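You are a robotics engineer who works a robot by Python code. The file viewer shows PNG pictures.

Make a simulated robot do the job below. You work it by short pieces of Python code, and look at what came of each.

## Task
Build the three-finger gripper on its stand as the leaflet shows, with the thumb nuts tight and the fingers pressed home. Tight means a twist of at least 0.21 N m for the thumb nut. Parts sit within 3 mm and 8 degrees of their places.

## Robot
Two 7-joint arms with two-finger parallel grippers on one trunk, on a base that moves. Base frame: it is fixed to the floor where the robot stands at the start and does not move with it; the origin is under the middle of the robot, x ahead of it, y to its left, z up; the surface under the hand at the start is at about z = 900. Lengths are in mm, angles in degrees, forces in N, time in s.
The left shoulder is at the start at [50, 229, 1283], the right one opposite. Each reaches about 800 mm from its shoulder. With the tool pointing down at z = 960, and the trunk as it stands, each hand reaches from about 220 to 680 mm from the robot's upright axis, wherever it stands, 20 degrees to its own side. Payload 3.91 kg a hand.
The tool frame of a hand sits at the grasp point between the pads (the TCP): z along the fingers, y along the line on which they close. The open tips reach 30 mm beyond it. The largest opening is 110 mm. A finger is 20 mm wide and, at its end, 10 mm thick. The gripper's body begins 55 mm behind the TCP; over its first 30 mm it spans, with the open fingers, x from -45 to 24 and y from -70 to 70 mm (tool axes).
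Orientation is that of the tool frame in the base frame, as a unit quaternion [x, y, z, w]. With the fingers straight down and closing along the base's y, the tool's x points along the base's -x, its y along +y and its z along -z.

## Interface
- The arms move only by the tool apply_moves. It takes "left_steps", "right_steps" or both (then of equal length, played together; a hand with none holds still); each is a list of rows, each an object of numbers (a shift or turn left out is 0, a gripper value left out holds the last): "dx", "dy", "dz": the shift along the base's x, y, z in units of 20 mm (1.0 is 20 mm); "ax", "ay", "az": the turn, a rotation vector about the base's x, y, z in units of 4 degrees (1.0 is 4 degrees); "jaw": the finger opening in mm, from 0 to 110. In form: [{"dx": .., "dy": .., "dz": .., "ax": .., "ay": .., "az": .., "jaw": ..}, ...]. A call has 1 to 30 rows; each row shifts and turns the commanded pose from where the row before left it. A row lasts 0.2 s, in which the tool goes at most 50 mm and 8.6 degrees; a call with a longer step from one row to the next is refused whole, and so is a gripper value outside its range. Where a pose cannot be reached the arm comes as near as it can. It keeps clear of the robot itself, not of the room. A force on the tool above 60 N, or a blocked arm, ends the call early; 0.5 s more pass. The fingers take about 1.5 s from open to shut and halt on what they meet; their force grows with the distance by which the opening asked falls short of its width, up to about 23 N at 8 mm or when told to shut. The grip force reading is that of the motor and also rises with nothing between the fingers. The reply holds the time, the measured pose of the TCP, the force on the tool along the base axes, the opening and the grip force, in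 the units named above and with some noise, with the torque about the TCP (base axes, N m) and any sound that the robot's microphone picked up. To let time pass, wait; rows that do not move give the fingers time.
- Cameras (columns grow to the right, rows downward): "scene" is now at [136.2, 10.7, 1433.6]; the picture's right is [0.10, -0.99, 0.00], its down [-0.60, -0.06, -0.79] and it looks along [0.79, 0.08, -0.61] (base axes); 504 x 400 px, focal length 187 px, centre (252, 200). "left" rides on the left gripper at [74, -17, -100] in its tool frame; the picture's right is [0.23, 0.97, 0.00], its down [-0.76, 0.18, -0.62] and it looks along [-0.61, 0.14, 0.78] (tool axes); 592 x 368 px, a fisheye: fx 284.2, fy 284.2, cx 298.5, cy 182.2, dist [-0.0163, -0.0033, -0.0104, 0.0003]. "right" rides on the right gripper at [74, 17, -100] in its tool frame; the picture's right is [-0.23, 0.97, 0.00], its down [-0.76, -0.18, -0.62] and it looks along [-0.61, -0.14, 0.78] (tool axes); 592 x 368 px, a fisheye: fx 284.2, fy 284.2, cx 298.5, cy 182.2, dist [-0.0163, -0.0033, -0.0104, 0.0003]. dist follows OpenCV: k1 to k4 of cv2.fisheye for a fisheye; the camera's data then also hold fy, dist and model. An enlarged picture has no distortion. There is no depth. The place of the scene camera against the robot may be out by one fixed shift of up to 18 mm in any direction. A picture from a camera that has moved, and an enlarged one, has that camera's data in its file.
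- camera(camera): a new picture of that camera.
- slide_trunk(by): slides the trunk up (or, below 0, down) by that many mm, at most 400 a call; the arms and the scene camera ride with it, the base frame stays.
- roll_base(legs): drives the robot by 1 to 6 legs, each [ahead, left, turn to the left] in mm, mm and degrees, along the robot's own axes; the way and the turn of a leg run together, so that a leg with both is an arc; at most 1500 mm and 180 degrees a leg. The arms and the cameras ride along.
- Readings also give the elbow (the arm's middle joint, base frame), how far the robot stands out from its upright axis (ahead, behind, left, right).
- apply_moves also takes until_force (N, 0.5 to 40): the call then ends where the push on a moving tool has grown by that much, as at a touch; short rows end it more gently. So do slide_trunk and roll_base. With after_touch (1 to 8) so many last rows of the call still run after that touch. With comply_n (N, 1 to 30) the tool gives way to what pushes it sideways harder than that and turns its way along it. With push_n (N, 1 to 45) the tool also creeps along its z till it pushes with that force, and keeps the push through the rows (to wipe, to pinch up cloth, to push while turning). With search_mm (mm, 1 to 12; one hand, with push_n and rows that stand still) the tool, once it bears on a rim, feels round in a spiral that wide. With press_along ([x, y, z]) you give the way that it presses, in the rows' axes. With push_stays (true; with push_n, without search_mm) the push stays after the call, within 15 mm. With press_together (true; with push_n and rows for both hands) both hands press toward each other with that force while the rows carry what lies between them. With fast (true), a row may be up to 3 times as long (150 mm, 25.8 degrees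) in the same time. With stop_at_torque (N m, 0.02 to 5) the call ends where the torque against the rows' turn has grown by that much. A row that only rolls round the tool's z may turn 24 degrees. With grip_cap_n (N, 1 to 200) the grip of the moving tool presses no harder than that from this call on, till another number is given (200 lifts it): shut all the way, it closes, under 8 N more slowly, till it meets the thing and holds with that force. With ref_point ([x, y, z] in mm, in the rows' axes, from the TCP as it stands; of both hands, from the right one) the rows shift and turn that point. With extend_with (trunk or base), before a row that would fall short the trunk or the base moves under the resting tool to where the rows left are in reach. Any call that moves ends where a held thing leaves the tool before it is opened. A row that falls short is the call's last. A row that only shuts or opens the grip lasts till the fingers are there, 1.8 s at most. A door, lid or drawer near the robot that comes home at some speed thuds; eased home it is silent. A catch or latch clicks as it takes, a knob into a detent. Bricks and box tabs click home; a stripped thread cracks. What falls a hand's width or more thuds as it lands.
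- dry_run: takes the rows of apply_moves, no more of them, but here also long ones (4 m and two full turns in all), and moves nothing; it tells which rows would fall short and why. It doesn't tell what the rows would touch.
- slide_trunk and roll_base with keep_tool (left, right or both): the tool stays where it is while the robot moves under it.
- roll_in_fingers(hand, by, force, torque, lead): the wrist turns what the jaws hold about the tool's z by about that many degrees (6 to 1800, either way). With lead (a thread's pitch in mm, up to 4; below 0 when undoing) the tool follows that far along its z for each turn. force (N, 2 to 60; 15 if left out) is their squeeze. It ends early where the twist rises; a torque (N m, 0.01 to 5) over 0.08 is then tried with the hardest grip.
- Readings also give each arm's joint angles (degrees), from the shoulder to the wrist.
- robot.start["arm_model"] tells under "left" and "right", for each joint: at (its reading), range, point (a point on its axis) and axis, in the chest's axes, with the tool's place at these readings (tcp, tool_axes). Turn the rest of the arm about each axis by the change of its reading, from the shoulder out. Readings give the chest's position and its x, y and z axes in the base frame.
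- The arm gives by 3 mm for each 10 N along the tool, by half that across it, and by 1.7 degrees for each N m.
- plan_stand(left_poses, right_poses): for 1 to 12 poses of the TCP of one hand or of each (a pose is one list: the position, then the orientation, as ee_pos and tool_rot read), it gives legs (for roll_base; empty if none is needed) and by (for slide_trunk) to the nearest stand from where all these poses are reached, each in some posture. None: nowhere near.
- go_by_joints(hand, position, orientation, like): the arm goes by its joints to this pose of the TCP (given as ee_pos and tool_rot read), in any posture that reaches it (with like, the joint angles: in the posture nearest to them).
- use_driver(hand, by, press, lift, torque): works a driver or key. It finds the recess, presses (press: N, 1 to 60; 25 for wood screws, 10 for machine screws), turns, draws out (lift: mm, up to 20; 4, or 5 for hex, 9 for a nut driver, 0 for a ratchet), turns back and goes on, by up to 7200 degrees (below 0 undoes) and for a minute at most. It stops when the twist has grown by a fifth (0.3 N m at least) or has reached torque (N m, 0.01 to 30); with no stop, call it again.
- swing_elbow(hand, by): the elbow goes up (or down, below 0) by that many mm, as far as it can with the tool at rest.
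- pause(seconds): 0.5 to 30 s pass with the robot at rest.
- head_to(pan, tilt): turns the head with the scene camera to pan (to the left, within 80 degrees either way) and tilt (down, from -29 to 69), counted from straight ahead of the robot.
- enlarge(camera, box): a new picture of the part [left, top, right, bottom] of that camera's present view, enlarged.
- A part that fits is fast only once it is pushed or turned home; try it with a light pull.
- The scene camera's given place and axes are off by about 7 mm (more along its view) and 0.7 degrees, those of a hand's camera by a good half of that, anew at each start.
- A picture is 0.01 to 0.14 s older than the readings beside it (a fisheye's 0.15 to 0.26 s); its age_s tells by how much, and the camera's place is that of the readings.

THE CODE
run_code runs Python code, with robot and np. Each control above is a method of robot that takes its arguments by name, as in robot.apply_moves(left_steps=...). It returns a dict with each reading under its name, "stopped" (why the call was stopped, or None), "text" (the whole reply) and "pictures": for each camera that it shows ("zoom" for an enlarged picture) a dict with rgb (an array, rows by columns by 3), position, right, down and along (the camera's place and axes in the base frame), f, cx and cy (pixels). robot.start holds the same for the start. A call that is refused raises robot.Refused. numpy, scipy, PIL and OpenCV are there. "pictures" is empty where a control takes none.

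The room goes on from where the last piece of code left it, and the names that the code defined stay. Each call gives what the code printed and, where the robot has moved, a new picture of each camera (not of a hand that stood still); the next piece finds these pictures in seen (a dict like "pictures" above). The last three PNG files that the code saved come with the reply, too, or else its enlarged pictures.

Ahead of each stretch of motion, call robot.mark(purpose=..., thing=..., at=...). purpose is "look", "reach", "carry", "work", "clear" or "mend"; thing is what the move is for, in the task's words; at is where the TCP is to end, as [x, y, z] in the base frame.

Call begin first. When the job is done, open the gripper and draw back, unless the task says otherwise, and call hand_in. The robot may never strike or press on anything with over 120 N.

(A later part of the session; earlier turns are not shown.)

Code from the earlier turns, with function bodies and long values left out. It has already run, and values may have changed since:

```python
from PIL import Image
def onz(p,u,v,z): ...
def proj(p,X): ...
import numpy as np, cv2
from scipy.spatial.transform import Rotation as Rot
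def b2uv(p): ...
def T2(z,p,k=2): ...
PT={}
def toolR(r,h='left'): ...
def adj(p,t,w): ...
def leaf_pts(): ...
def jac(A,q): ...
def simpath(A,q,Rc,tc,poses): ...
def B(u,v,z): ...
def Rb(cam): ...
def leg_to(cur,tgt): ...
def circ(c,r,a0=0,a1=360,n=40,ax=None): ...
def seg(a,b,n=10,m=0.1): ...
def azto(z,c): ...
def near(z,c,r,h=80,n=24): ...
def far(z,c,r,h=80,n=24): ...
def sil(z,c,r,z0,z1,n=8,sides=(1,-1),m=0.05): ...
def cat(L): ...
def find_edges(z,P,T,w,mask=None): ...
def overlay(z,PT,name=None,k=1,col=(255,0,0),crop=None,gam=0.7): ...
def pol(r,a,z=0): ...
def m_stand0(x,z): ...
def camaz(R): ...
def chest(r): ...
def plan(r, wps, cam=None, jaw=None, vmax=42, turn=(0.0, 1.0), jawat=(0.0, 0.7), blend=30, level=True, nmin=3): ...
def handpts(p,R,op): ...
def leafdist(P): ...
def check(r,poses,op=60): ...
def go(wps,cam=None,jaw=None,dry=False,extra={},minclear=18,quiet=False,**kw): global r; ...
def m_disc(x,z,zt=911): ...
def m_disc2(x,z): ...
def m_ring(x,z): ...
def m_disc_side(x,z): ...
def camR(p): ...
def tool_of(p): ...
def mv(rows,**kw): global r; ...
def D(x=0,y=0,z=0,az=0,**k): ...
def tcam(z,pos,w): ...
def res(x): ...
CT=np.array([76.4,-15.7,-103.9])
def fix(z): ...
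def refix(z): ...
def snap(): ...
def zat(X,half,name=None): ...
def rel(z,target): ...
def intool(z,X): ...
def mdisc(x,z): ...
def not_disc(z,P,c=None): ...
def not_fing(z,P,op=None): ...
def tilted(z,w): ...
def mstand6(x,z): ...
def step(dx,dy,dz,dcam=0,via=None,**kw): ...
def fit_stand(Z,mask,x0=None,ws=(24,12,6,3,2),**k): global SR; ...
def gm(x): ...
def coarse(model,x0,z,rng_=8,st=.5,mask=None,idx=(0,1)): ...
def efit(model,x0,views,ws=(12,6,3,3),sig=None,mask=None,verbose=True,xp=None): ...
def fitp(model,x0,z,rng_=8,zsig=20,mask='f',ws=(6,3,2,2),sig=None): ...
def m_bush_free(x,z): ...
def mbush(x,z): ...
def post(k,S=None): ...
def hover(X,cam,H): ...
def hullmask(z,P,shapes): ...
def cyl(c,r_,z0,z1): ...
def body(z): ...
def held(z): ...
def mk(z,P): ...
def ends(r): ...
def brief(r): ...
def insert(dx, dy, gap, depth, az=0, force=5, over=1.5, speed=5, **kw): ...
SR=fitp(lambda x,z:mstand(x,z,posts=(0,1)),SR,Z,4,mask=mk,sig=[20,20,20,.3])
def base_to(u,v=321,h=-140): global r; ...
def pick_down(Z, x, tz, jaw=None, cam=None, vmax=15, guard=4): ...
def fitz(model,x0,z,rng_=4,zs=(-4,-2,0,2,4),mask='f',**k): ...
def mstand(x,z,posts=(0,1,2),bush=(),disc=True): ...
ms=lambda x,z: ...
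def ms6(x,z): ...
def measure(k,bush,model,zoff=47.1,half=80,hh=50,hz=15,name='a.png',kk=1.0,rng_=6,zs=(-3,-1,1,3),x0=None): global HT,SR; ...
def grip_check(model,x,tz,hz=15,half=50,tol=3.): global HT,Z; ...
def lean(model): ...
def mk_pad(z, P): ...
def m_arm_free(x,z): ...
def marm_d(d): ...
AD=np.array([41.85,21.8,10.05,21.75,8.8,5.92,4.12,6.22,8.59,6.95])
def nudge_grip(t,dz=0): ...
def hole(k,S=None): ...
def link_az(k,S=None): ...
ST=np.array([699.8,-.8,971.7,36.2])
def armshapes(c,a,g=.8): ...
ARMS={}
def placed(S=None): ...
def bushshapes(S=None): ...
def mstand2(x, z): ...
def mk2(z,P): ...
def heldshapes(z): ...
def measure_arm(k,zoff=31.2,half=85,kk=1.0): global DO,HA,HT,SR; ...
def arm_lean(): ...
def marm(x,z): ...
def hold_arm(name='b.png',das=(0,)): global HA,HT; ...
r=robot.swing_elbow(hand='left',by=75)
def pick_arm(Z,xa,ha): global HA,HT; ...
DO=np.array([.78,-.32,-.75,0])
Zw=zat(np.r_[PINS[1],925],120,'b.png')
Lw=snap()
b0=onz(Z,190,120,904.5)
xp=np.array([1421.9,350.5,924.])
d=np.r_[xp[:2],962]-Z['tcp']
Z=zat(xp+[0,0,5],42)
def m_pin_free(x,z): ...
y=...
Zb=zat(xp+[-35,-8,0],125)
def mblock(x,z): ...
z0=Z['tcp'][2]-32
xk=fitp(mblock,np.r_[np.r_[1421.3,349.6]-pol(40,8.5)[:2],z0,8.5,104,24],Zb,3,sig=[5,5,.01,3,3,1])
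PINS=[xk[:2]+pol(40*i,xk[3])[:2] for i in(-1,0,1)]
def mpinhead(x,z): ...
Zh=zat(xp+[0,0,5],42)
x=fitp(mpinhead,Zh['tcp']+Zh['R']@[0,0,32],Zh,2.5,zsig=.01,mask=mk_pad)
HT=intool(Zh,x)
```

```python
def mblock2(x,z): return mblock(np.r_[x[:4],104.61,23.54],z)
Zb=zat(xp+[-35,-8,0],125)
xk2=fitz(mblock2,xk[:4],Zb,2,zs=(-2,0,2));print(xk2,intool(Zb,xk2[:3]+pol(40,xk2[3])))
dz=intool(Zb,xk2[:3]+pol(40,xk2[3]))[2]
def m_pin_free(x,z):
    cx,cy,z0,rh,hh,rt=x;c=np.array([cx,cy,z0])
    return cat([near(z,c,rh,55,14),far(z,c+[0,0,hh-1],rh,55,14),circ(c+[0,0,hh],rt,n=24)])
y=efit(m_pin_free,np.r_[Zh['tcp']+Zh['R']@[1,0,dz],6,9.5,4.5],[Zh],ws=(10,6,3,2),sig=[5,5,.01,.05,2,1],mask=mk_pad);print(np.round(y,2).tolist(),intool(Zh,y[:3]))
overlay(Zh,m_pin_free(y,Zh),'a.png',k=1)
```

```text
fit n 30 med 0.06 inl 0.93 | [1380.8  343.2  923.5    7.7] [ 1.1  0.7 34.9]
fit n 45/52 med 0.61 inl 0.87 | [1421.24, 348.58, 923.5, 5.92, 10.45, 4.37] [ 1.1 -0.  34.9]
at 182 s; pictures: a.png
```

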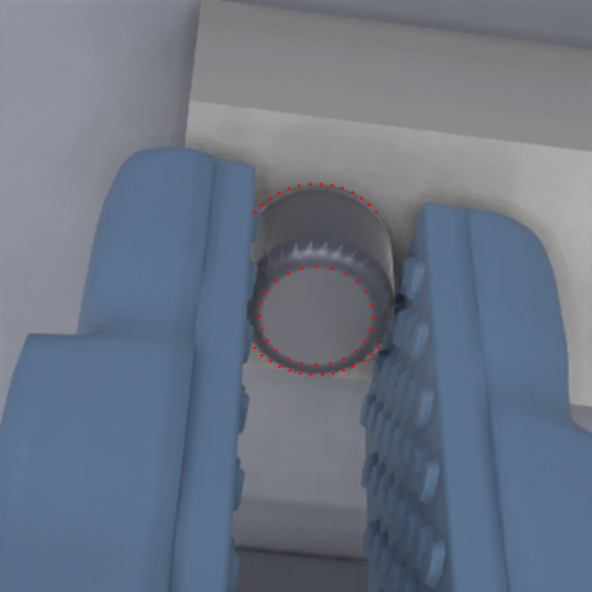

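```python
HT=intool(Zh,y[:3])
def go(wps,cam=None,jaw=None,dry=False,extra={},minclear=18,quiet=False,pre=(),**kw):
    global r
    r0=dict(r);r0['left_ee_pos']=np.array(r['left_ee_pos'])+sum((20*np.array([x.get('dx',0),x.get('dy',0),x.get('dz',0)]) for x in pre),np.zeros(3))
    rows,poses=plan(r0,wps,cam,jaw,**kw);rows=[{a:float(b) for a,b in x.items()} for x in pre]+rows
    if not quiet:
        ac,hc=check(r,poses)
        t=robot.dry_run(left_steps=rows[:30])['text']
        if t!='every row is in reach': print(t); return None
        if min(ac,hc)<minclear: print('too close'); return None
    if dry: return rows
    for i in range(0,len(rows),30):
        r=robot.apply_moves(left_steps=rows[i:i+30],**extra)
        if r['stopped']:break
    brief(r);return r
def shole(k,S=None,z=18.45): return post(k,S)+pol(-21.8,ARMS[k],z)
cam=ARMS[2]-11.2
tgt=hover(shole(2)+[0,0,18+16],cam,HT)
robot.mark(purpose='carry',thing='pin',at=list(tgt-[0,0,34]))
p=np.array(r['left_ee_pos'])
go([p+[0,0,95],B(880,-190,1095),B(400,-320,1105),tgt+[0,0,45],tgt],cam=cam,turn=(.15,.8),blend=28,pre=[D(z=3),D(z=6),D(z=9)])
Z=zat(ST[:3]+[0,0,20],95,'a.png');Zh=zat(held(Z),42,'b.png')
```

```text
25 rows; arm clear 65 hand clear 20 short 0.0 q end [  92.   33. -101.   61.  -83.   82.   36.]
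t188.3 tcp [ 709.6  -12.2 1056. ] cam 244.6 tilt [-0.3 -0.1] F [0.2, -0.5, 0.1] T [0.0, 0.01, -0.01] open 10.8 grip 23.3 q [92, 33, -101, 61, -83, 82, 37] elb 1288 ch 1279
at 188 s; pictures: scene, left, a.png, b.png
```

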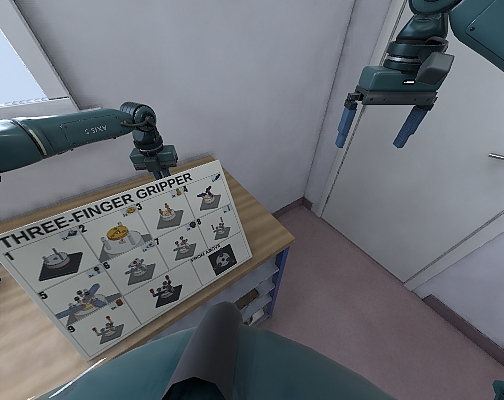

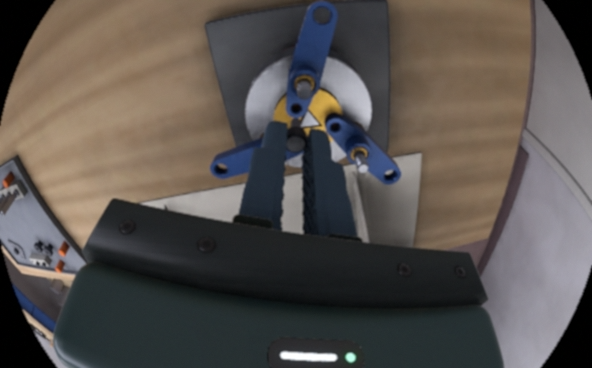

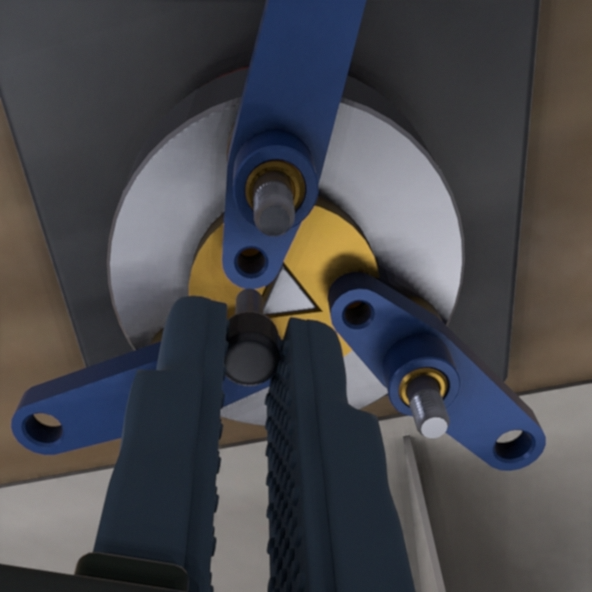

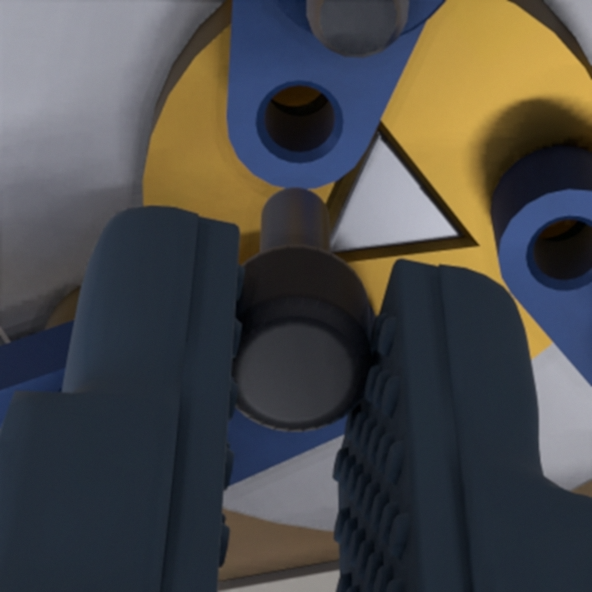

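```python
PINSET=[]
def heldshapes(z): return [cyl(held(z),6.8,0,10.5),cyl(held(z),3.6,-18,0)]
def mk2(z,P):
    m=not_fing(z,P)&hullmask(z,P,[body(z)]+heldshapes(z))
    low=P[:,2]<SR[2]+15
    return m&(~low|hullmask(z,P,bushshapes(SR)+placed(SR)))
def mk_link(z,P):
    ps=[cyl(post(k,SR),4.5,31,47.5) for k in range(3)]+[cyl(shole(k,SR),6.8,0,10.5) for k in PINSET]
    bs=[cyl(post(k,SR),9.5,20,30.5) for k in range(3)]
    top=P[:,2]>SR[2]+25
    return not_fing(z,P)&hullmask(z,P,[body(z)]+heldshapes(z)+ps)&(top|hullmask(z,P,bs))
def mlink(x,z):
    Ll,Ls,hb,H,w,rl,rs,ri,ro,re=AD;a=x[3];c=np.array(x[:3]);u=pol(1,a);t=c+[0,0,hb]
    return cat([circ(t+u*Ll,rl,n=20),circ(t-u*Ls,rs,n=24),circ(c+[0,0,H],ri,n=20),circ(t+u*Ll,w,a-80,a+80,14),circ(t-u*Ls,re,a+110,a+250,14)])
def fit_links(ks,half=120,name='a.png',kk=1.):
    global SR
    Z=zat(ST[:3]+[0,0,20],half);SR=ST.copy()
    SR=fitz(mstand2,ST,Z,6,zs=(-3,-1,1,3),mask=mk2,sig=[20,20,20,.3]);print(SR)
    P=mstand2(SR,Z)[0];PP=[P[mk2(Z,P)]];out={}
    for k in ks:
        x=efit(mlink,np.r_[post(k,SR)+[0,0,8.4],ARMS[k]],[Z],ws=(4,3,2,2),mask=mk_link,sig=[.7,.7,.15,3]);out[k]=x
        print(k,'off post',x[:3]-post(k,SR),'az',round(x[3],1),'short hole - disc hole',np.round((x[:3]-pol(21.8,x[3])-hole(k,SR))[:2],2).tolist())
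        P=mlink(x,Z)[0];PP.append(P[mk_link(Z,P)])
    overlay(Z,np.vstack(PP),name,k=kk);return Z,out
Z,LK=fit_links((0,1,2),half=105)
def m_pin_free(x,z):
    cx,cy,z0,rh,hh,rt,rs,L=x;c=np.array([cx,cy,z0])
    return cat([near(z,c,rh,50,12),far(z,c+[0,0,hh-1],rh,50,12),circ(c+[0,0,hh],rt,n=20),sil(z,c,rs,z0-L+1.5,z0-9,5),near(z,c-[0,0,L],rs,55,10)])
y=efit(m_pin_free,np.r_[held(Zh),6,10.2,4.5,3,14.5],[Zh],ws=(14,8,4,3,2),sig=[5,5,.01,.1,1,1,.5,4],mask=mk_pad);print(np.round(y,2).tolist(),intool(Zh,y[:3]))
overlay(Zh,m_pin_free(y,Zh),'b.png',k=1)
hl=LK[2][:3]+pol(-21.8,LK[2][3],10.05);print('need',hl-y[:3]+[0,0,y[7]])
```

```text
fit n 86 med 0.24 inl 0.93 | [699.6  -1.3 969.7  36.2]
fit n 34/92 med 0.41 inl 0.71 | 0 off post [-1.2 -0.5  8.3] az 16.6 short hole - disc hole [-2.06, -0.06]
fit n 82/92 med 0.37 inl 0.79 | 1 off post [-0.5 -0.2  8.3] az 137.7 short hole - disc hole [-1.11, 0.38]
fit n 57/92 med 0.48 inl 0.86 | 2 off post [-0.7  0.1  8.4] az 255.0 short hole - disc hole [-0.79, 0.21]
fit n 61/64 med 0.35 inl 0.92 | [709.02, -14.26, 1021.67, 5.82, 9.84, 4.46, 3.08, 16.52] [ 0.7  0.1 34.9]
need [ -0.6  -1.7 -17. ]
at 188 s; pictures: a.png, b.png
```

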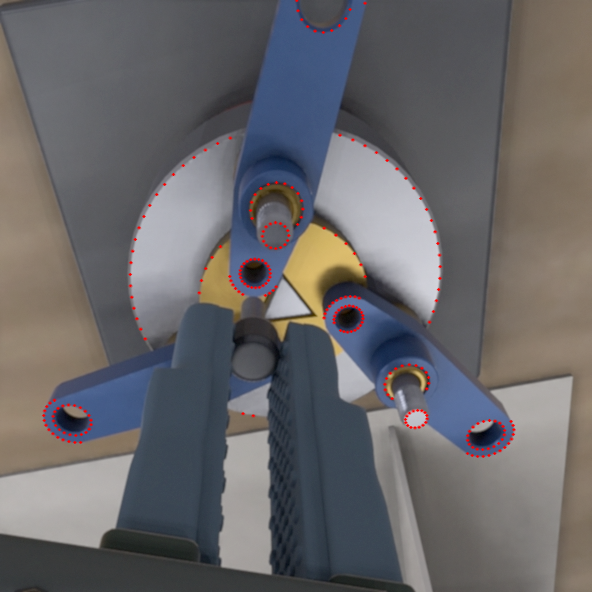

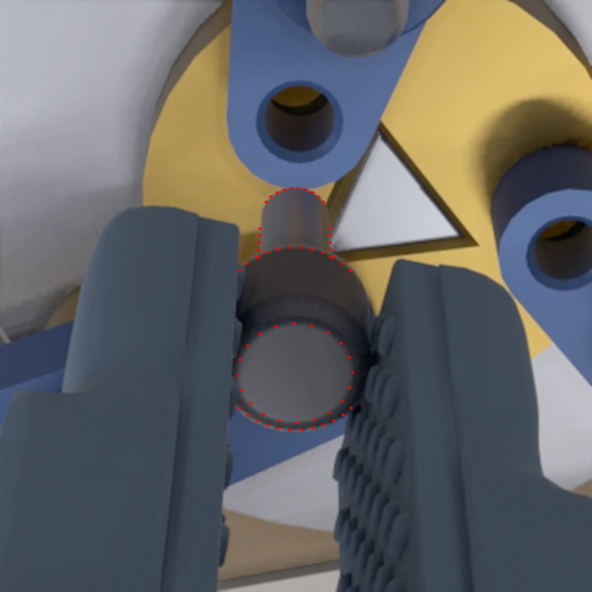

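```python
PD=np.array([5.85,9.85,4.46,3.06,16.6])
def mpin(x,z): return m_pin_free(np.r_[x[:3],PD],z)
def mhole(x,z): return cat([circ(x[:3],4.12,n=30)])
def hole_close(Zh,hl):
    x=efit(mhole,hl,[Zh],ws=(8,4,3,2),sig=[2,2,.01],mask=mk_link);return x
h2=hole_close(Zh,hl);print(h2-hl,'need',h2-y[:3]+[0,0,17.2])
n=h2-y[:3]+[0,0,17.2]
def insert_pin(n,force=3.5):
    g=-n[2]-3
    return mv([D(n[0]*.6,n[1]*.6,-g*.25),D(n[0]*.4,n[1]*.4,-g*.35),D(z=-g*.4)]+[D(z=-1.5)]*14,until_force=force)
insert_pin(n)
def pin_state(k,name='a.png'):
    Z,LK=fit_links((),half=115,name='b.png',kk=.6)
    Zh=zat(held(Z),45);y=efit(mpinhead2,held(Zh),[Zh],ws=(6,4,3,2),sig=[5,5,.5],mask=mk_pad)
    print('in tool',intool(Zh,y),'head bottom over arm',np.round(y-shole(k,SR),2).tolist());overlay(Zh,mpinhead2(y,Zh),name,k=.8)
def mpinhead2(x,z):
    c=np.array(x[:3]);return cat([near(z,c,PD[0],50,12),far(z,c+[0,0,PD[1]-1],PD[0],50,12),circ(c+[0,0,PD[1]],PD[2],n=20)])
pin_state(2)
```

```text
fit n 30/30 med 0.11 inl 1.00 | [ 0.1 -0.1  0. ] need [ -0.5  -1.7 -16.3]
t190.5 tcp [ 707.9  -16.5 1041.1] cam 244.6 tilt [-0.3 -0.1] F [0.5, -0.4, 0.9] T [0.06, 0.01, -0.02] open 10.8 grip 23.4 q [90, 32, -101, 59, -84, 80, 36] elb 1280 ch 1279
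  >> ['stopped in row 8 (left hand): the force on the tool changed by as much as was asked']
fit n 79 med 0.22 inl 0.95 | [701.3  -1.3 970.8  36.1]
fit n 41/44 med 0.66 inl 0.90 | in tool [ 0.8  0.1 34.5] head bottom over arm [-1.96, -1.87, 15.32]
at 190 s; pictures: scene, left, b.png, a.png
```

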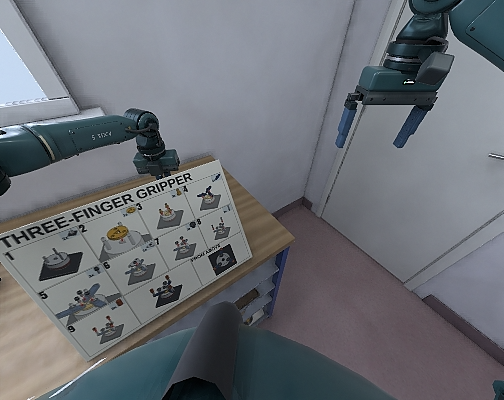

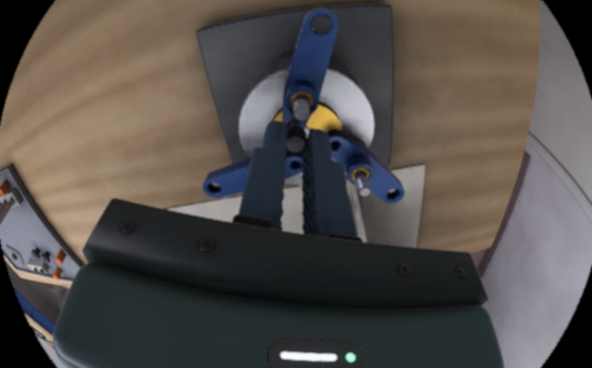

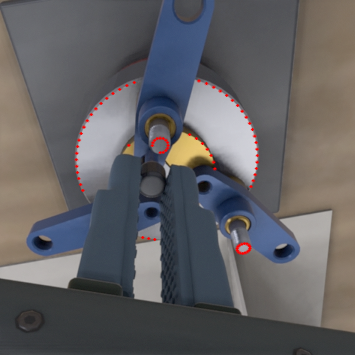

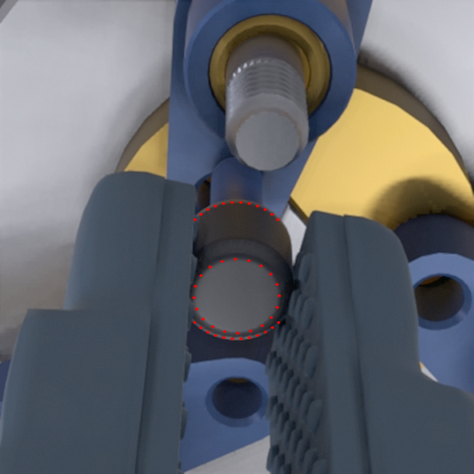

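```python
Zh=zat(held(snap())+[0,0,-12],30)
hl=shole(2,SR)+[-.7,.1,0]
Zl=zat(ST[:3]+[0,0,20],115)
x2=efit(mlink,np.r_[post(2,SR)+[0,0,8.4],ARMS[2]],[Zl],ws=(4,3,2,2),mask=mk_link,sig=[.7,.7,.15,3]);hl=x2[:3]+pol(-21.8,x2[3],10.05);print(x2[:3]-post(2,SR),x2[3])
yp=efit(m_pin_free,np.r_[held(Zh),PD],[Zh],ws=(14,8,4,3,2),sig=[5,5,.01,.05,.1,.1,.1,1],mask=mk_pad);print(np.round(yp,2).tolist(),intool(Zh,yp[:3]),'tip-hole',yp[:3]-hl)
im=overlay(Zh,cat([circ(hl,4.12,n=40),circ(hl,3.3,n=30)]),None,k=1.3,gam=.55)
for u,v in proj(Zh,mpin(yp[:3],Zh)[0]): cv2.circle(im,(int(u*1.3),int(v*1.3)),1,(0,255,0),-1)
Image.fromarray(im).save('a.png')
```

```text
fit n 27/92 med 0.37 inl 1.00 | [-0.3  0.4  8.4] 254.7676358498897
fit n 59/64 med 0.39 inl 0.93 | [708.65, -17.61, 1004.22, 5.93, 9.86, 4.45, 3.07, 16.96] [ 0.5  0.2 34.9] tip-hole [-1.9 -1.9 14.9]
at 190 s; pictures: a.png
```

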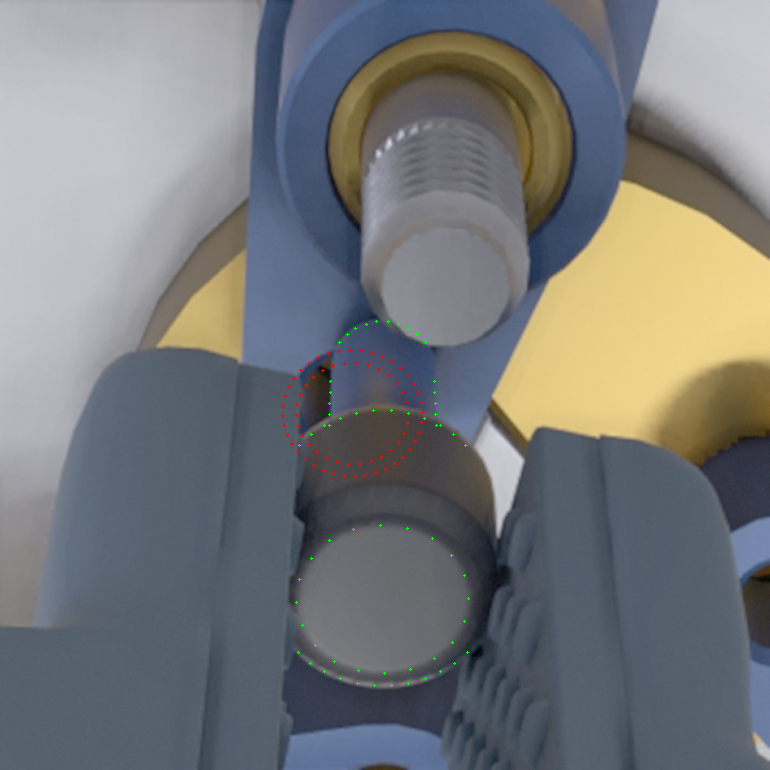

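```python
sc=(103.9+33)/(103.9+34.9);PD=yp[3:]*sc;print(PD)
HT=CT+(intool(Zh,yp[:3])-CT)*sc;print(HT)
print('need',hl-held(Zh)+[0,0,PD[4]])
robot.mark(purpose='mend',thing='pin',at=[710,-14,1024])
mv([D(.7,.9,2),D(1.4,2.0,0),D()])
def pin_need(k,name='a.png',half=30):
    global SR
    Zl=zat(ST[:3]+[0,0,20],115)
    SR=fitz(mstand2,SR,Zl,3,zs=(-1.5,0,1.5),mask=mk2,sig=[20,20,20,.3])
    x2=efit(mlink,np.r_[post(k,SR)+[0,0,8.4],ARMS[k]],[Zl],ws=(4,3,2,2),mask=mk_link,sig=[.7,.7,.15,3]);hl=x2[:3]+pol(-21.8,x2[3],10.05)
    Zh=zat(held(Zl)+[0,0,-14],half)
    yp=efit(mpin,held(Zh),[Zh],ws=(8,4,3,2),sig=[5,5,.02],mask=mk_pad)
    n=hl-yp+[0,0,PD[4]];print('link',x2[:3]-post(k,SR),round(x2[3],1),'in tool',intool(Zh,yp),'need',np.round(n,2).tolist())
    im=overlay(Zh,cat([circ(hl,4.12,n=40)]),None,k=1,gam=.55)
    for u,v in proj(Zh,mpin(yp,Zh)[0]): cv2.circle(im,(int(u),int(v)),1,(0,255,0),-1)
    Image.fromarray(im).save(name);return n,hl,yp,Zh
n,hl,yp,Zh=pin_need(2)
```

```text
[ 5.8  9.7  4.4  3.  16.7]
[ 1.6 -0.1 33. ]
need [ 1.9  3.  -0.1]
t191.1 tcp [ 709.9  -12.4 1042.5] cam 244.6 tilt [-0.3 -0.1] F [-1.2, -0.8, 0.0] T [0.05, 0.01, 0.03] open 10.8 grip 22.6 q [91, 33, -101, 61, -84, 80, 37] elb 1281 ch 1279
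fit n 79 med 0.21 inl 0.99 | fit n 37/92 med 0.34 inl 1.00 | fit n 61/64 med 0.64 inl 0.87 | link [-0.7  0.   8.4] 254.9 in tool [ 1.6 -0.1 33. ] need [0.9, 1.15, -2.04]
at 191 s; pictures: scene, left, a.png
```

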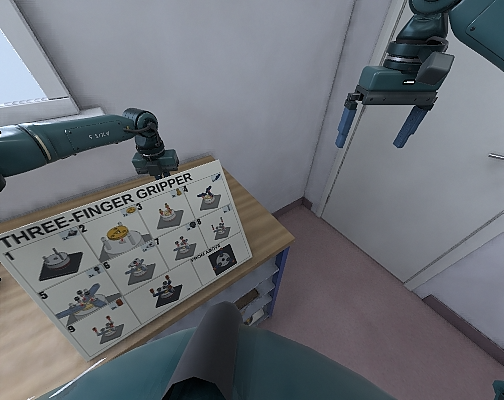

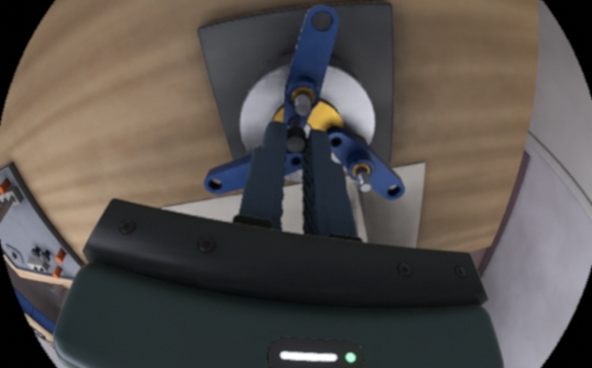

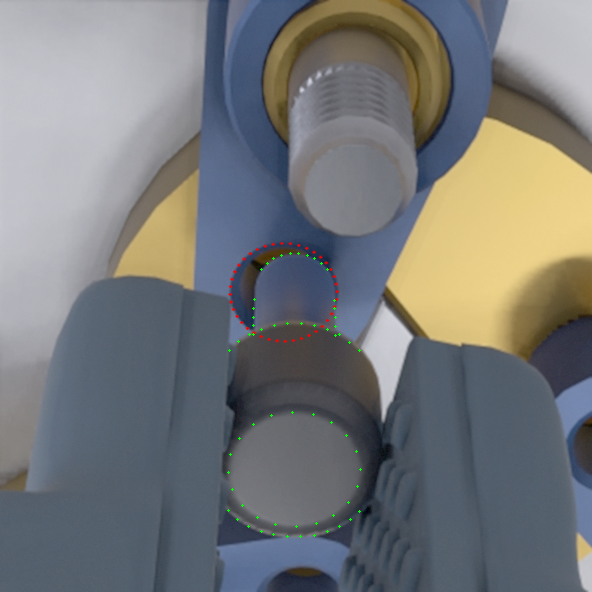

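```python
robot.mark(purpose='carry',thing='pin',at=[710,-13,1024])
mv([D(.9,1.15,0),D(z=-1)]+[D(z=-1.5)]*13,until_force=4)
n,hl,yp,Zh=pin_need(2,half=36)
```

```text
t193.0 tcp [ 710.9  -12.7 1038. ] cam 244.7 tilt [-0.5 -0.3] F [-0.5, -0.3, 0.0] T [-0.02, -0.02, -0.03] open 10.8 grip 23.1 q [90, 33, -102, 62, -84, 80, 37] elb 1279 ch 1279
  >> ['stopped in row 7 (left hand): the force on the tool changed by as much as was asked']
fit n 84 med 0.20 inl 0.96 | fit n 38/92 med 0.42 inl 0.92 | fit n 61/64 med 0.58 inl 0.93 | link [-0.1  0.6  8.4] 253.2 in tool [ 1.6 -0.1 33. ] need [-0.28, -0.87, 1.79]
at 193 s; pictures: scene, left, a.png
```

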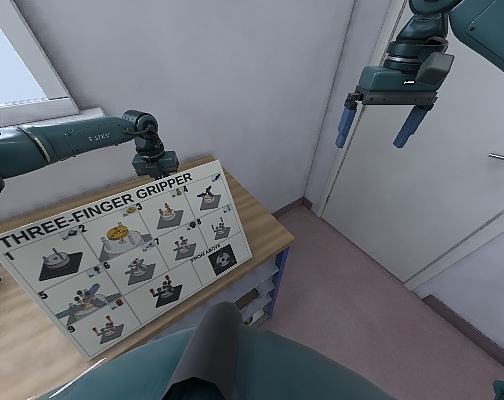

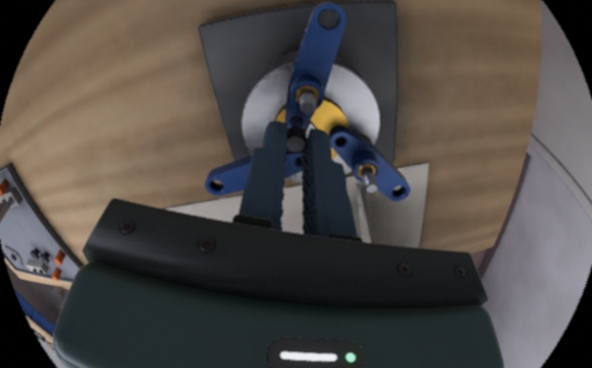

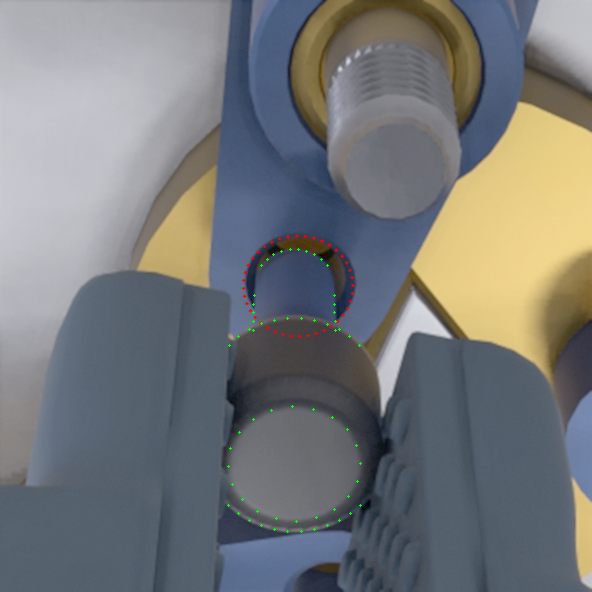

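```python
mv([D(-.4,-.5,-1)]+[D(z=-1.5)]*11,until_force=8,comply_n=2)
n,hl,yp,Zh=pin_need(2,half=36)
```

```text
t195.8 tcp [ 711.   -11.4 1023.2] cam 244.7 tilt [-0.5 -0.1] F [-0.4, 0.5, 4.2] T [-0.01, -0.01, 0.04] open 10.7 grip 23.3 q [89, 33, -102, 61, -85, 78, 37] elb 1273 ch 1279
fit n 78 med 0.19 inl 0.90 | fit n 17/92 med 0.13 inl 1.00 | fit n 48/64 med 0.83 inl 0.69 | link [-0.1  0.6  8.4] 253.4 in tool [ 1.6 -0.1 33. ] need [-0.06, -1.25, 16.94]
at 196 s; pictures: scene, left, a.png
```

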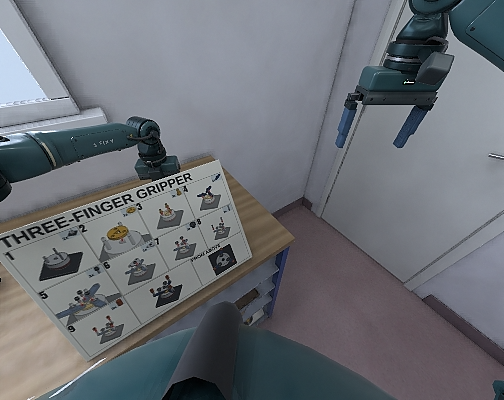

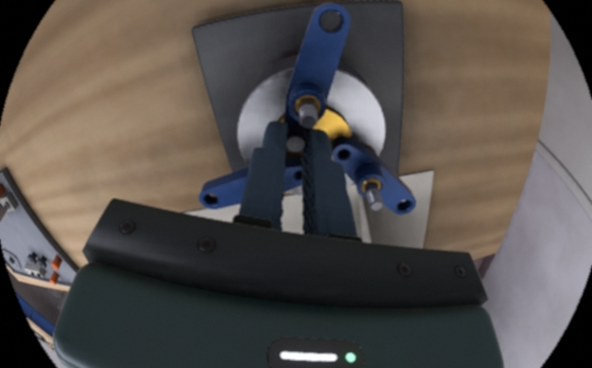

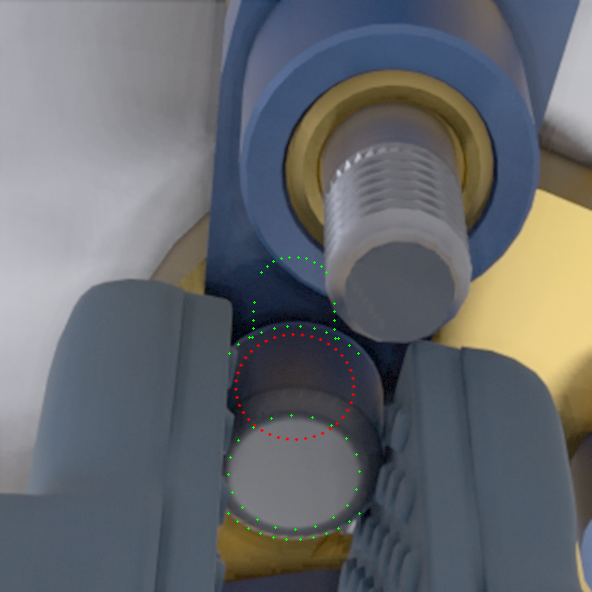

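```python
PINSET.append(2);ARMS[2]=253.6
def mblock2(x,z): return mblock(np.r_[x[:4],103.1,23.2],z)
XK=np.r_[xk2[:2],924.5,7.8]
def to_pin(i,cam):
    p=np.array(r['left_ee_pos']);P=XK[:2]+pol(40*(i-1),XK[3])[:2]
    robot.mark(purpose='reach',thing='pin',at=[P[0],P[1],957])
    return go([p+[0,0,72],B(700,-310,1095),B(b2uv(P)[0]-70,-160,1060),np.r_[P,1025],np.r_[P,988]],cam=cam,jaw=21,jawat=(.2,1),turn=(.15,.8),blend=34,minclear=30)
def see_block(i):
    Zb=zat(XK[:3]+[0,0,0],125);x=fitz(mblock2,XK,Zb,5,zs=(-2,0,2));c=x[:3]+pol(40*(i-1),x[3])
    Zh=zat(c+[0,0,5],40);y=fitp(mpinhead2,c,Zh,1.5,zsig=.01,mask=mk_pad);print('block',x,'pin in tool',intool(Zh,y),'vs block',y-c)
    return Zh,y
def pick_pin(i):
    global HT
    Zh,y=see_block(i)
    if efit.q[2]<.6: overlay(Zh,mpinhead2(y,Zh),'a.png');return False
    pick_down(Zh,y,32.5)
    Zh,y=see_block(i);t=intool(Zh,y);overlay(Zh,mpinhead2(y,Zh),'a.png',k=.6)
    if efit.q[2]<.6 or np.hypot(*t[:2])>4 or not 30<t[2]<37: return False
    dz=32.3-t[2];nudge_grip(t,dz if abs(dz)>1 else 0)
    Zh,y=see_block(i);HT=intool(Zh,y);overlay(Zh,mpinhead2(y,Zh),'b.png',k=.6)
    return 9.5<r['left_opening']<12
robot.mark(purpose='clear',thing='pin',at=[711,-12,1095])
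mv([D(z=.8),D(jaw=17)])
if to_pin(1,cam=270): ok=pick_pin(1);print(ok,HT)
```

```text
t196.8 tcp [ 710.7  -11.8 1022.6] cam 244.7 tilt [-0.5 -0.1] F [-0.7, -0.4, 0.1] T [0.01, -0.01, 0.01] open 16.7 grip 0.1 q [89, 33, -102, 61, -85, 78, 37] elb 1273 ch 1279
24 rows; arm clear 53 hand clear 79 short 0.0 q end [ 106.  133. -106.   72.  -98.   83.  -24.]
t202.1 tcp [1381.9  344.   987.7] cam 269.7 tilt [-0.4 -0.3] F [-0.4, 0.0, -0.4] T [-0.01, 0.0, 0.0] open 20.8 grip 0.0 q [105, 133, -106, 72, -98, 82, -25] elb 1221 ch 1278
fit n 34 med 0.08 inl 1.00 | fit n 43/44 med 0.51 inl 0.88 | block [1382.1  342.2  926.3    7.9] pin in tool [ 1.6 -0.1 60.9] vs block [-0.1  0.3 -0. ]
t203.9 tcp [1382.2  341.7  958.5] cam 269.7 tilt [-0.4 -0.3] F [-0.9, 1.1, 0.5] T [0.01, 0.0, -0.01] open 20.8 grip 0.0 q [108, 132, -111, 69, -98, 79, -26] elb 1212 ch 1278
fit n 29 med 0.05 inl 1.00 | fit n 44/44 med 0.74 inl 0.70 | block [1381.1  343.   925.5    7.8] pin in tool [-1.4  0.4 33.5] vs block [-0.1  0.3 -0. ]
t204.5 tcp [1380.8  342.9  958.7] cam 269.7 tilt [-0.3 -0.4] F [0.4, -0.3, 0.1] T [0.03, 0.01, 0.01] open 10.5 grip 22.8 q [108, 132, -111, 70, -98, 78, -26] elb 1210 ch 1278
fit n 31 med 0.04 inl 0.94 | fit n 36/44 med 0.80 inl 0.64 | block [1382.4  342.5  925.3    7.9] pin in tool [-0.1 -0.2 32.2] vs block [-0.3  0.3 -0. ]
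True [-0.1 -0.2 32.2]
at 205 s; pictures: scene, left, a.png, b.png
```

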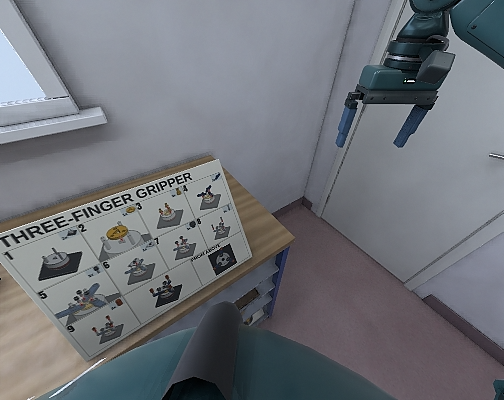

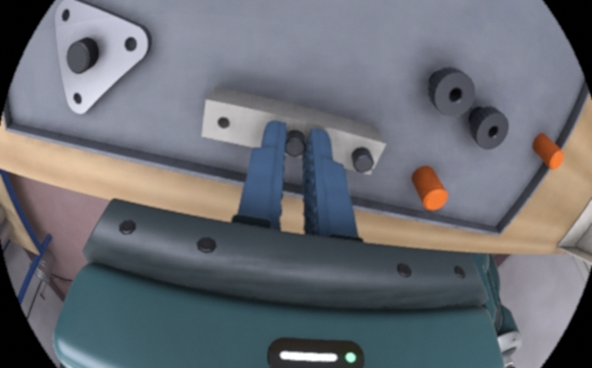

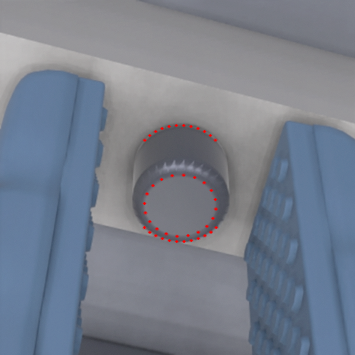

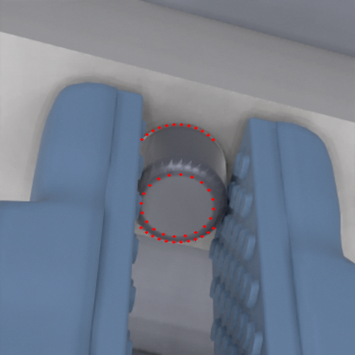

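```python
def carry_pin(k,cam):
    global SR
    tgt=hover(shole(k)+[0,0,16.7+9],cam,HT)
    robot.mark(purpose='carry',thing='pin',at=list(tgt-[0,0,26]))
    p=np.array(r['left_ee_pos'])
    if go([p+[0,0,90],B(b2uv(p)[0]-120,-200,1090),B(700,-310,1098),B(380,-310,1102),tgt+[0,0,50],tgt],cam=cam,turn=(.15,.8),blend=28,pre=[D(z=3),D(z=6),D(z=9)],minclear=30):
        SR=ST.copy();Z,LK=fit_links((0,1,2),half=115,name='b.png',kk=.8)
        return pin_need(k,half=36)
n,hl,yp,Zh=carry_pin(1,ARMS[1]-11.2+180)
```

```text
25 rows; arm clear 52 hand clear 56 short 0.0 q end [ 90.  30. -98.  61. -87.  83. 102.]
t210.6 tcp [ 683.    -0.6 1047.5] cam 306.5 tilt [ 0.1 -0.7] F [1.0, 0.2, -0.3] T [0.0, -0.01, 0.03] open 10.7 grip 23.0 q [90, 30, -99, 62, -86, 82, 103] elb 1278 ch 1278
fit n 95 med 0.42 inl 0.88 | [700.9   0.2 971.   36.3]
fit n 86/92 med 0.44 inl 0.94 | 0 off post [-0.3 -0.5  8.2] az 17.9 short hole - disc hole [-0.99, -0.5]
fit n 27/92 med 0.43 inl 0.93 | 1 off post [-0.1  0.5  8.4] az 136.1 short hole - disc hole [-1.08, 0.54]
fit n 39/92 med 0.32 inl 0.87 | 2 off post [-0.2  0.5  8.4] az 253.8 short hole - disc hole [0.22, 0.5]
fit n 95 med 0.41 inl 0.88 | fit n 27/92 med 0.48 inl 0.89 | fit n 56/64 med 1.22 inl 0.59 | link [-0.1  0.5  8.4] 136.1 in tool [-0.1 -0.  32.2] need [0.57, 1.41, -8.3]
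at 211 s; pictures: scene, left, b.png, a.png
```

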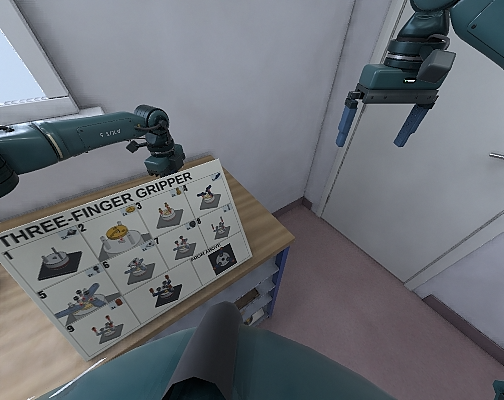

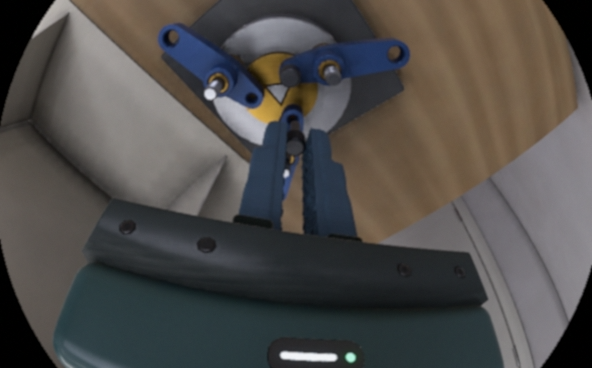

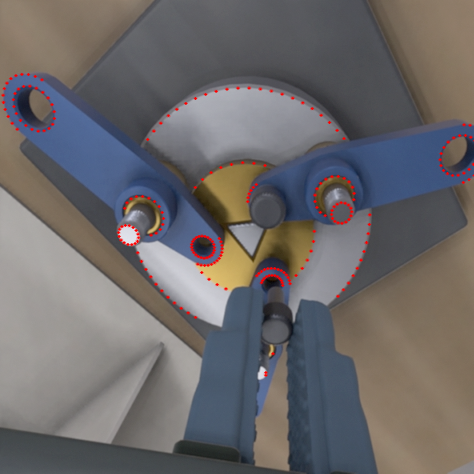

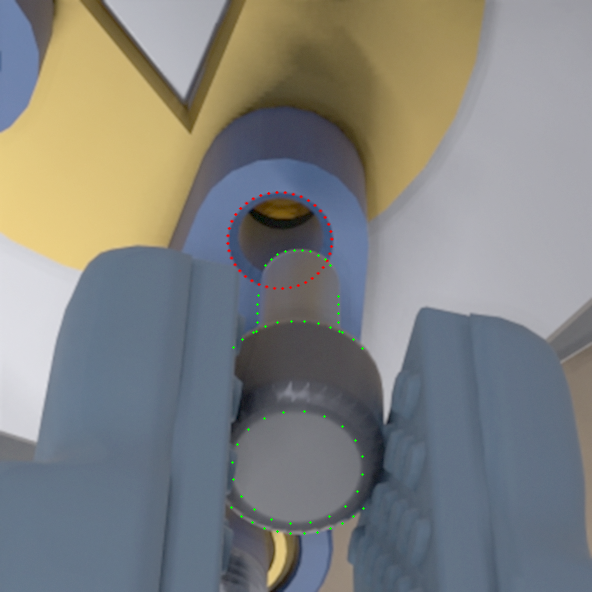

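```python
yl=efit(lambda x,z:lean(lambda a,b:m_pin_free(np.r_[a[:3],PD*a[3]],b))(x,z),np.r_[yp,1,0,0],[Zh],ws=(5,3,2,2),sig=[5,5,.02,.03,3,3],mask=mk_pad);print(np.round(yl,2).tolist())
tip=yl[:3]+Rot.from_rotvec(np.radians([yl[4],yl[5],0])).as_matrix()@[0,0,-PD[4]*yl[3]];print('tip need',hl-tip)
def disc_fit(Z):
    def m(x,z):
        d=SR[:3]+[x[0],x[1],8+DO[2]];V=[d+pol(11.28,SR[3]+x[2]+120*k) for k in range(3)]
        return cat([circ(d,25,n=70)]+[seg(V[k],V[k-1],10,.1) for k in range(3)])
    def mm(z,P): return mk2(z,P)&hullmask(z,P,[cyl(shole(k,SR),6.8,0,10.5) for k in PINSET])
    x=efit(m,[DO[0],DO[1],0],[Z],ws=(4,3,2),mask=mm,sig=[1,1,3]);print('disc',np.round(x,2).tolist());return x
Zd=zat(SR[:3]+[0,0,8],60);x=disc_fit(Zd);DO[:2]=x[:2];DO[3]=x[2];print('link hole - disc hole',(hl-hole(1,SR))[:2])
n=(n+hl-tip)/2
mv([D(n[0]*.7,n[1]*.7,-2.5),D(n[0]*.3,n[1]*.3,n[2]+2.5+2.2),D()])
n,hl,yp,Zh=pin_need(1,half=32)
```

```text
fit n 57/64 med 0.26 inl 0.93 | [683.11, -1.47, 1014.53, 0.98, -0.8, -0.37]
tip need [ 0.4  1.7 -8.6]
fit n 56/100 med 0.35 inl 0.98 | disc [0.37, -0.13, 1.11]
link hole - disc hole [-0.7  0.7]
t211.2 tcp [ 681.6    1.3 1040.6] cam 306.5 tilt [ 0.1 -0.7] F [0.6, 0.3, -0.6] T [0.04, -0.03, -0.02] open 10.7 grip 22.6 q [90, 30, -99, 62, -86, 81, 103] elb 1273 ch 1278
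fit n 100 med 0.36 inl 0.91 | fit n 30/92 med 0.28 inl 1.00 | fit n 56/64 med 0.68 inl 0.66 | link [0.  0.7 8.4] 135.5 in tool [-0.2 -0.1 32.2] need [-0.49, -0.13, -3.86]
at 211 s; pictures: scene, left, a.png
```

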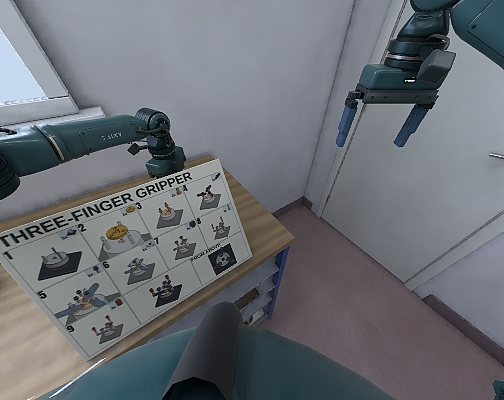

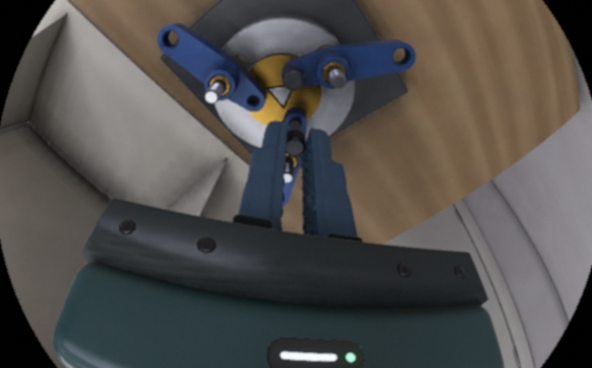

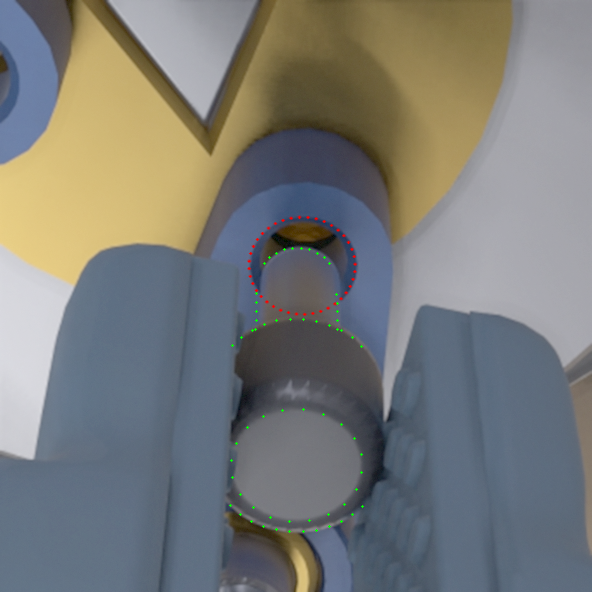

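```python
mv([D(-.35,-.25,-1.5)]+[D(z=-1.5)]*14,until_force=8,comply_n=2)
n,hl,yp,Zh=pin_need(1,half=40)
```

```text
t214.4 tcp [ 682.3    0.2 1023.6] cam 306.5 tilt [-0.  -0.7] F [1.9, -0.3, 7.2] T [0.02, 0.0, 0.01] open 10.7 grip 23.0 q [88, 30, -100, 61, -87, 80, 103] elb 1263 ch 1277
fit n 100 med 0.45 inl 0.86 | fit n 9/92 med 0.24 inl 1.00 | fit n 39/64 med 1.19 inl 0.69 | link [0.3 0.5 8.4] 136.2 in tool [-0.1 -0.3 32.2] need [0.24, -0.59, 16.47]
at 214 s; pictures: scene, left, a.png
```

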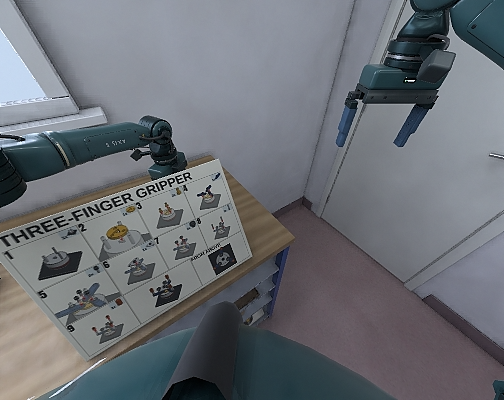

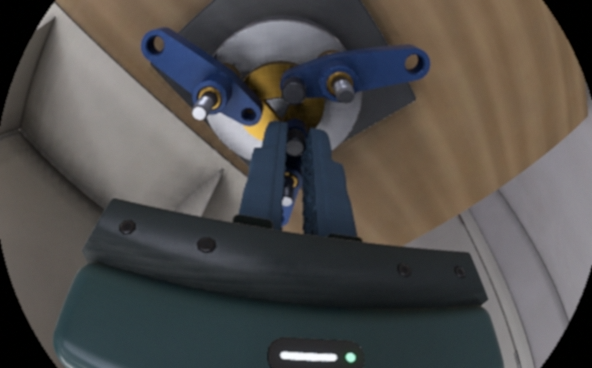

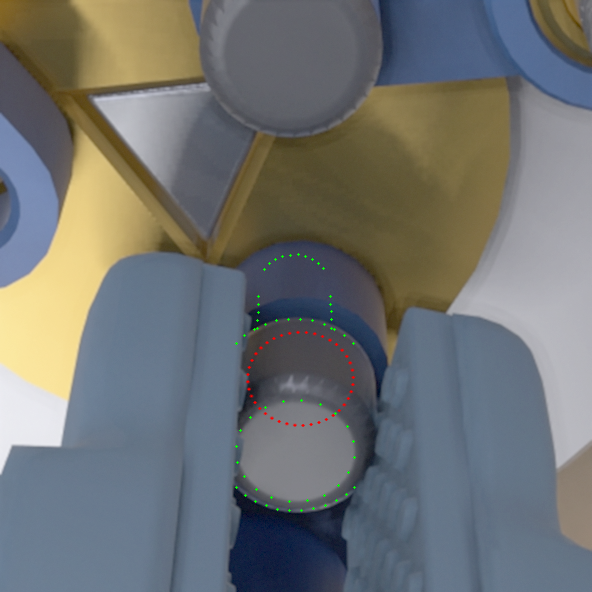

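```python
PINSET.append(1);ARMS[1]=136.2
robot.mark(purpose='clear',thing='pin',at=[682,0,1095])
mv([D(z=1.5),D(jaw=16)])
XK=np.array([1382,342.5,925,7.9])
def to_pin(i,cam,**k):
    p=np.array(r['left_ee_pos']);P=XK[:2]+pol(40*(i-1),XK[3])[:2]
    robot.mark(purpose='reach',thing='pin',at=[P[0],P[1],957])
    return go([p+[0,0,72],B(700,-310,1095),B(b2uv(P)[0]-70,-160,1060),np.r_[P,1025],np.r_[P,988]],cam=cam,jaw=21,jawat=(.2,1),turn=(.15,.8),blend=34,minclear=30,**k)
if to_pin(0,cam=262,untilt=(-.15,-.35)): ok=pick_pin(0);print(ok,HT)
```

```text
t215.1 tcp [ 681.4    0.9 1020.7] cam 306.6 tilt [ 0.2 -0.2] F [-0.6, 0.4, 0.6] T [0.0, -0.03, 0.02] open 15.8 grip 0.0 q [88, 30, -100, 61, -87, 80, 102] elb 1263 ch 1277
24 rows; arm clear 47 hand clear 56 short 0.0 q end [ 102.  136. -107.   84.  -98.   81.  -23.]
t220.3 tcp [1344.7  337.8  989.5] cam 261.9 tilt [-0.2 -0.1] F [0.1, 0.0, 0.3] T [-0.02, 0.0, 0.02] open 20.7 grip 0.1 q [100, 135, -107, 83, -95, 79, -24] elb 1239 ch 1280
fit n 37 med 0.08 inl 1.00 | fit n 41/44 med 0.56 inl 0.88 | block [1383.   342.6  924.     7.8] pin in tool [-0.4  1.5 65.3] vs block [ 0.1  0.3 -0. ]
t222.1 tcp [1342.1  338.1  955.1] cam 261.9 tilt [-0.1 -0.1] F [0.1, 0.7, 1.6] T [0.0, -0.08, -0.03] open 20.7 grip 0.1 q [103, 135, -113, 81, -97, 75, -24] elb 1225 ch 1281
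fit n 28 med 0.03 inl 1.00 | fit n 44/44 med 1.28 inl 0.61 | block [1380.8  342.8  924.7    7.8] pin in tool [ 0.2 -0.2 30.7] vs block [0.3 0.2 0. ]
t222.8 tcp [1341.4  337.   957.2] cam 261.9 tilt [-0.1 -0.1] F [-0.2, 0.0, 0.6] T [-0.01, -0.02, -0.01] open 10.5 grip 22.5 q [103, 135, -113, 81, -97, 75, -24] elb 1223 ch 1280
fit n 28 med 0.03 inl 1.00 | fit n 33/44 med 0.99 inl 0.58 | block [1382.3  342.   926.4    7.9] pin in tool [-0.1 -0.1 30.4] vs block [ 0.3  0.2 -0. ]
True [-0.1 -0.1 30.4]
at 223 s; pictures: scene, left, a.png, b.png
```

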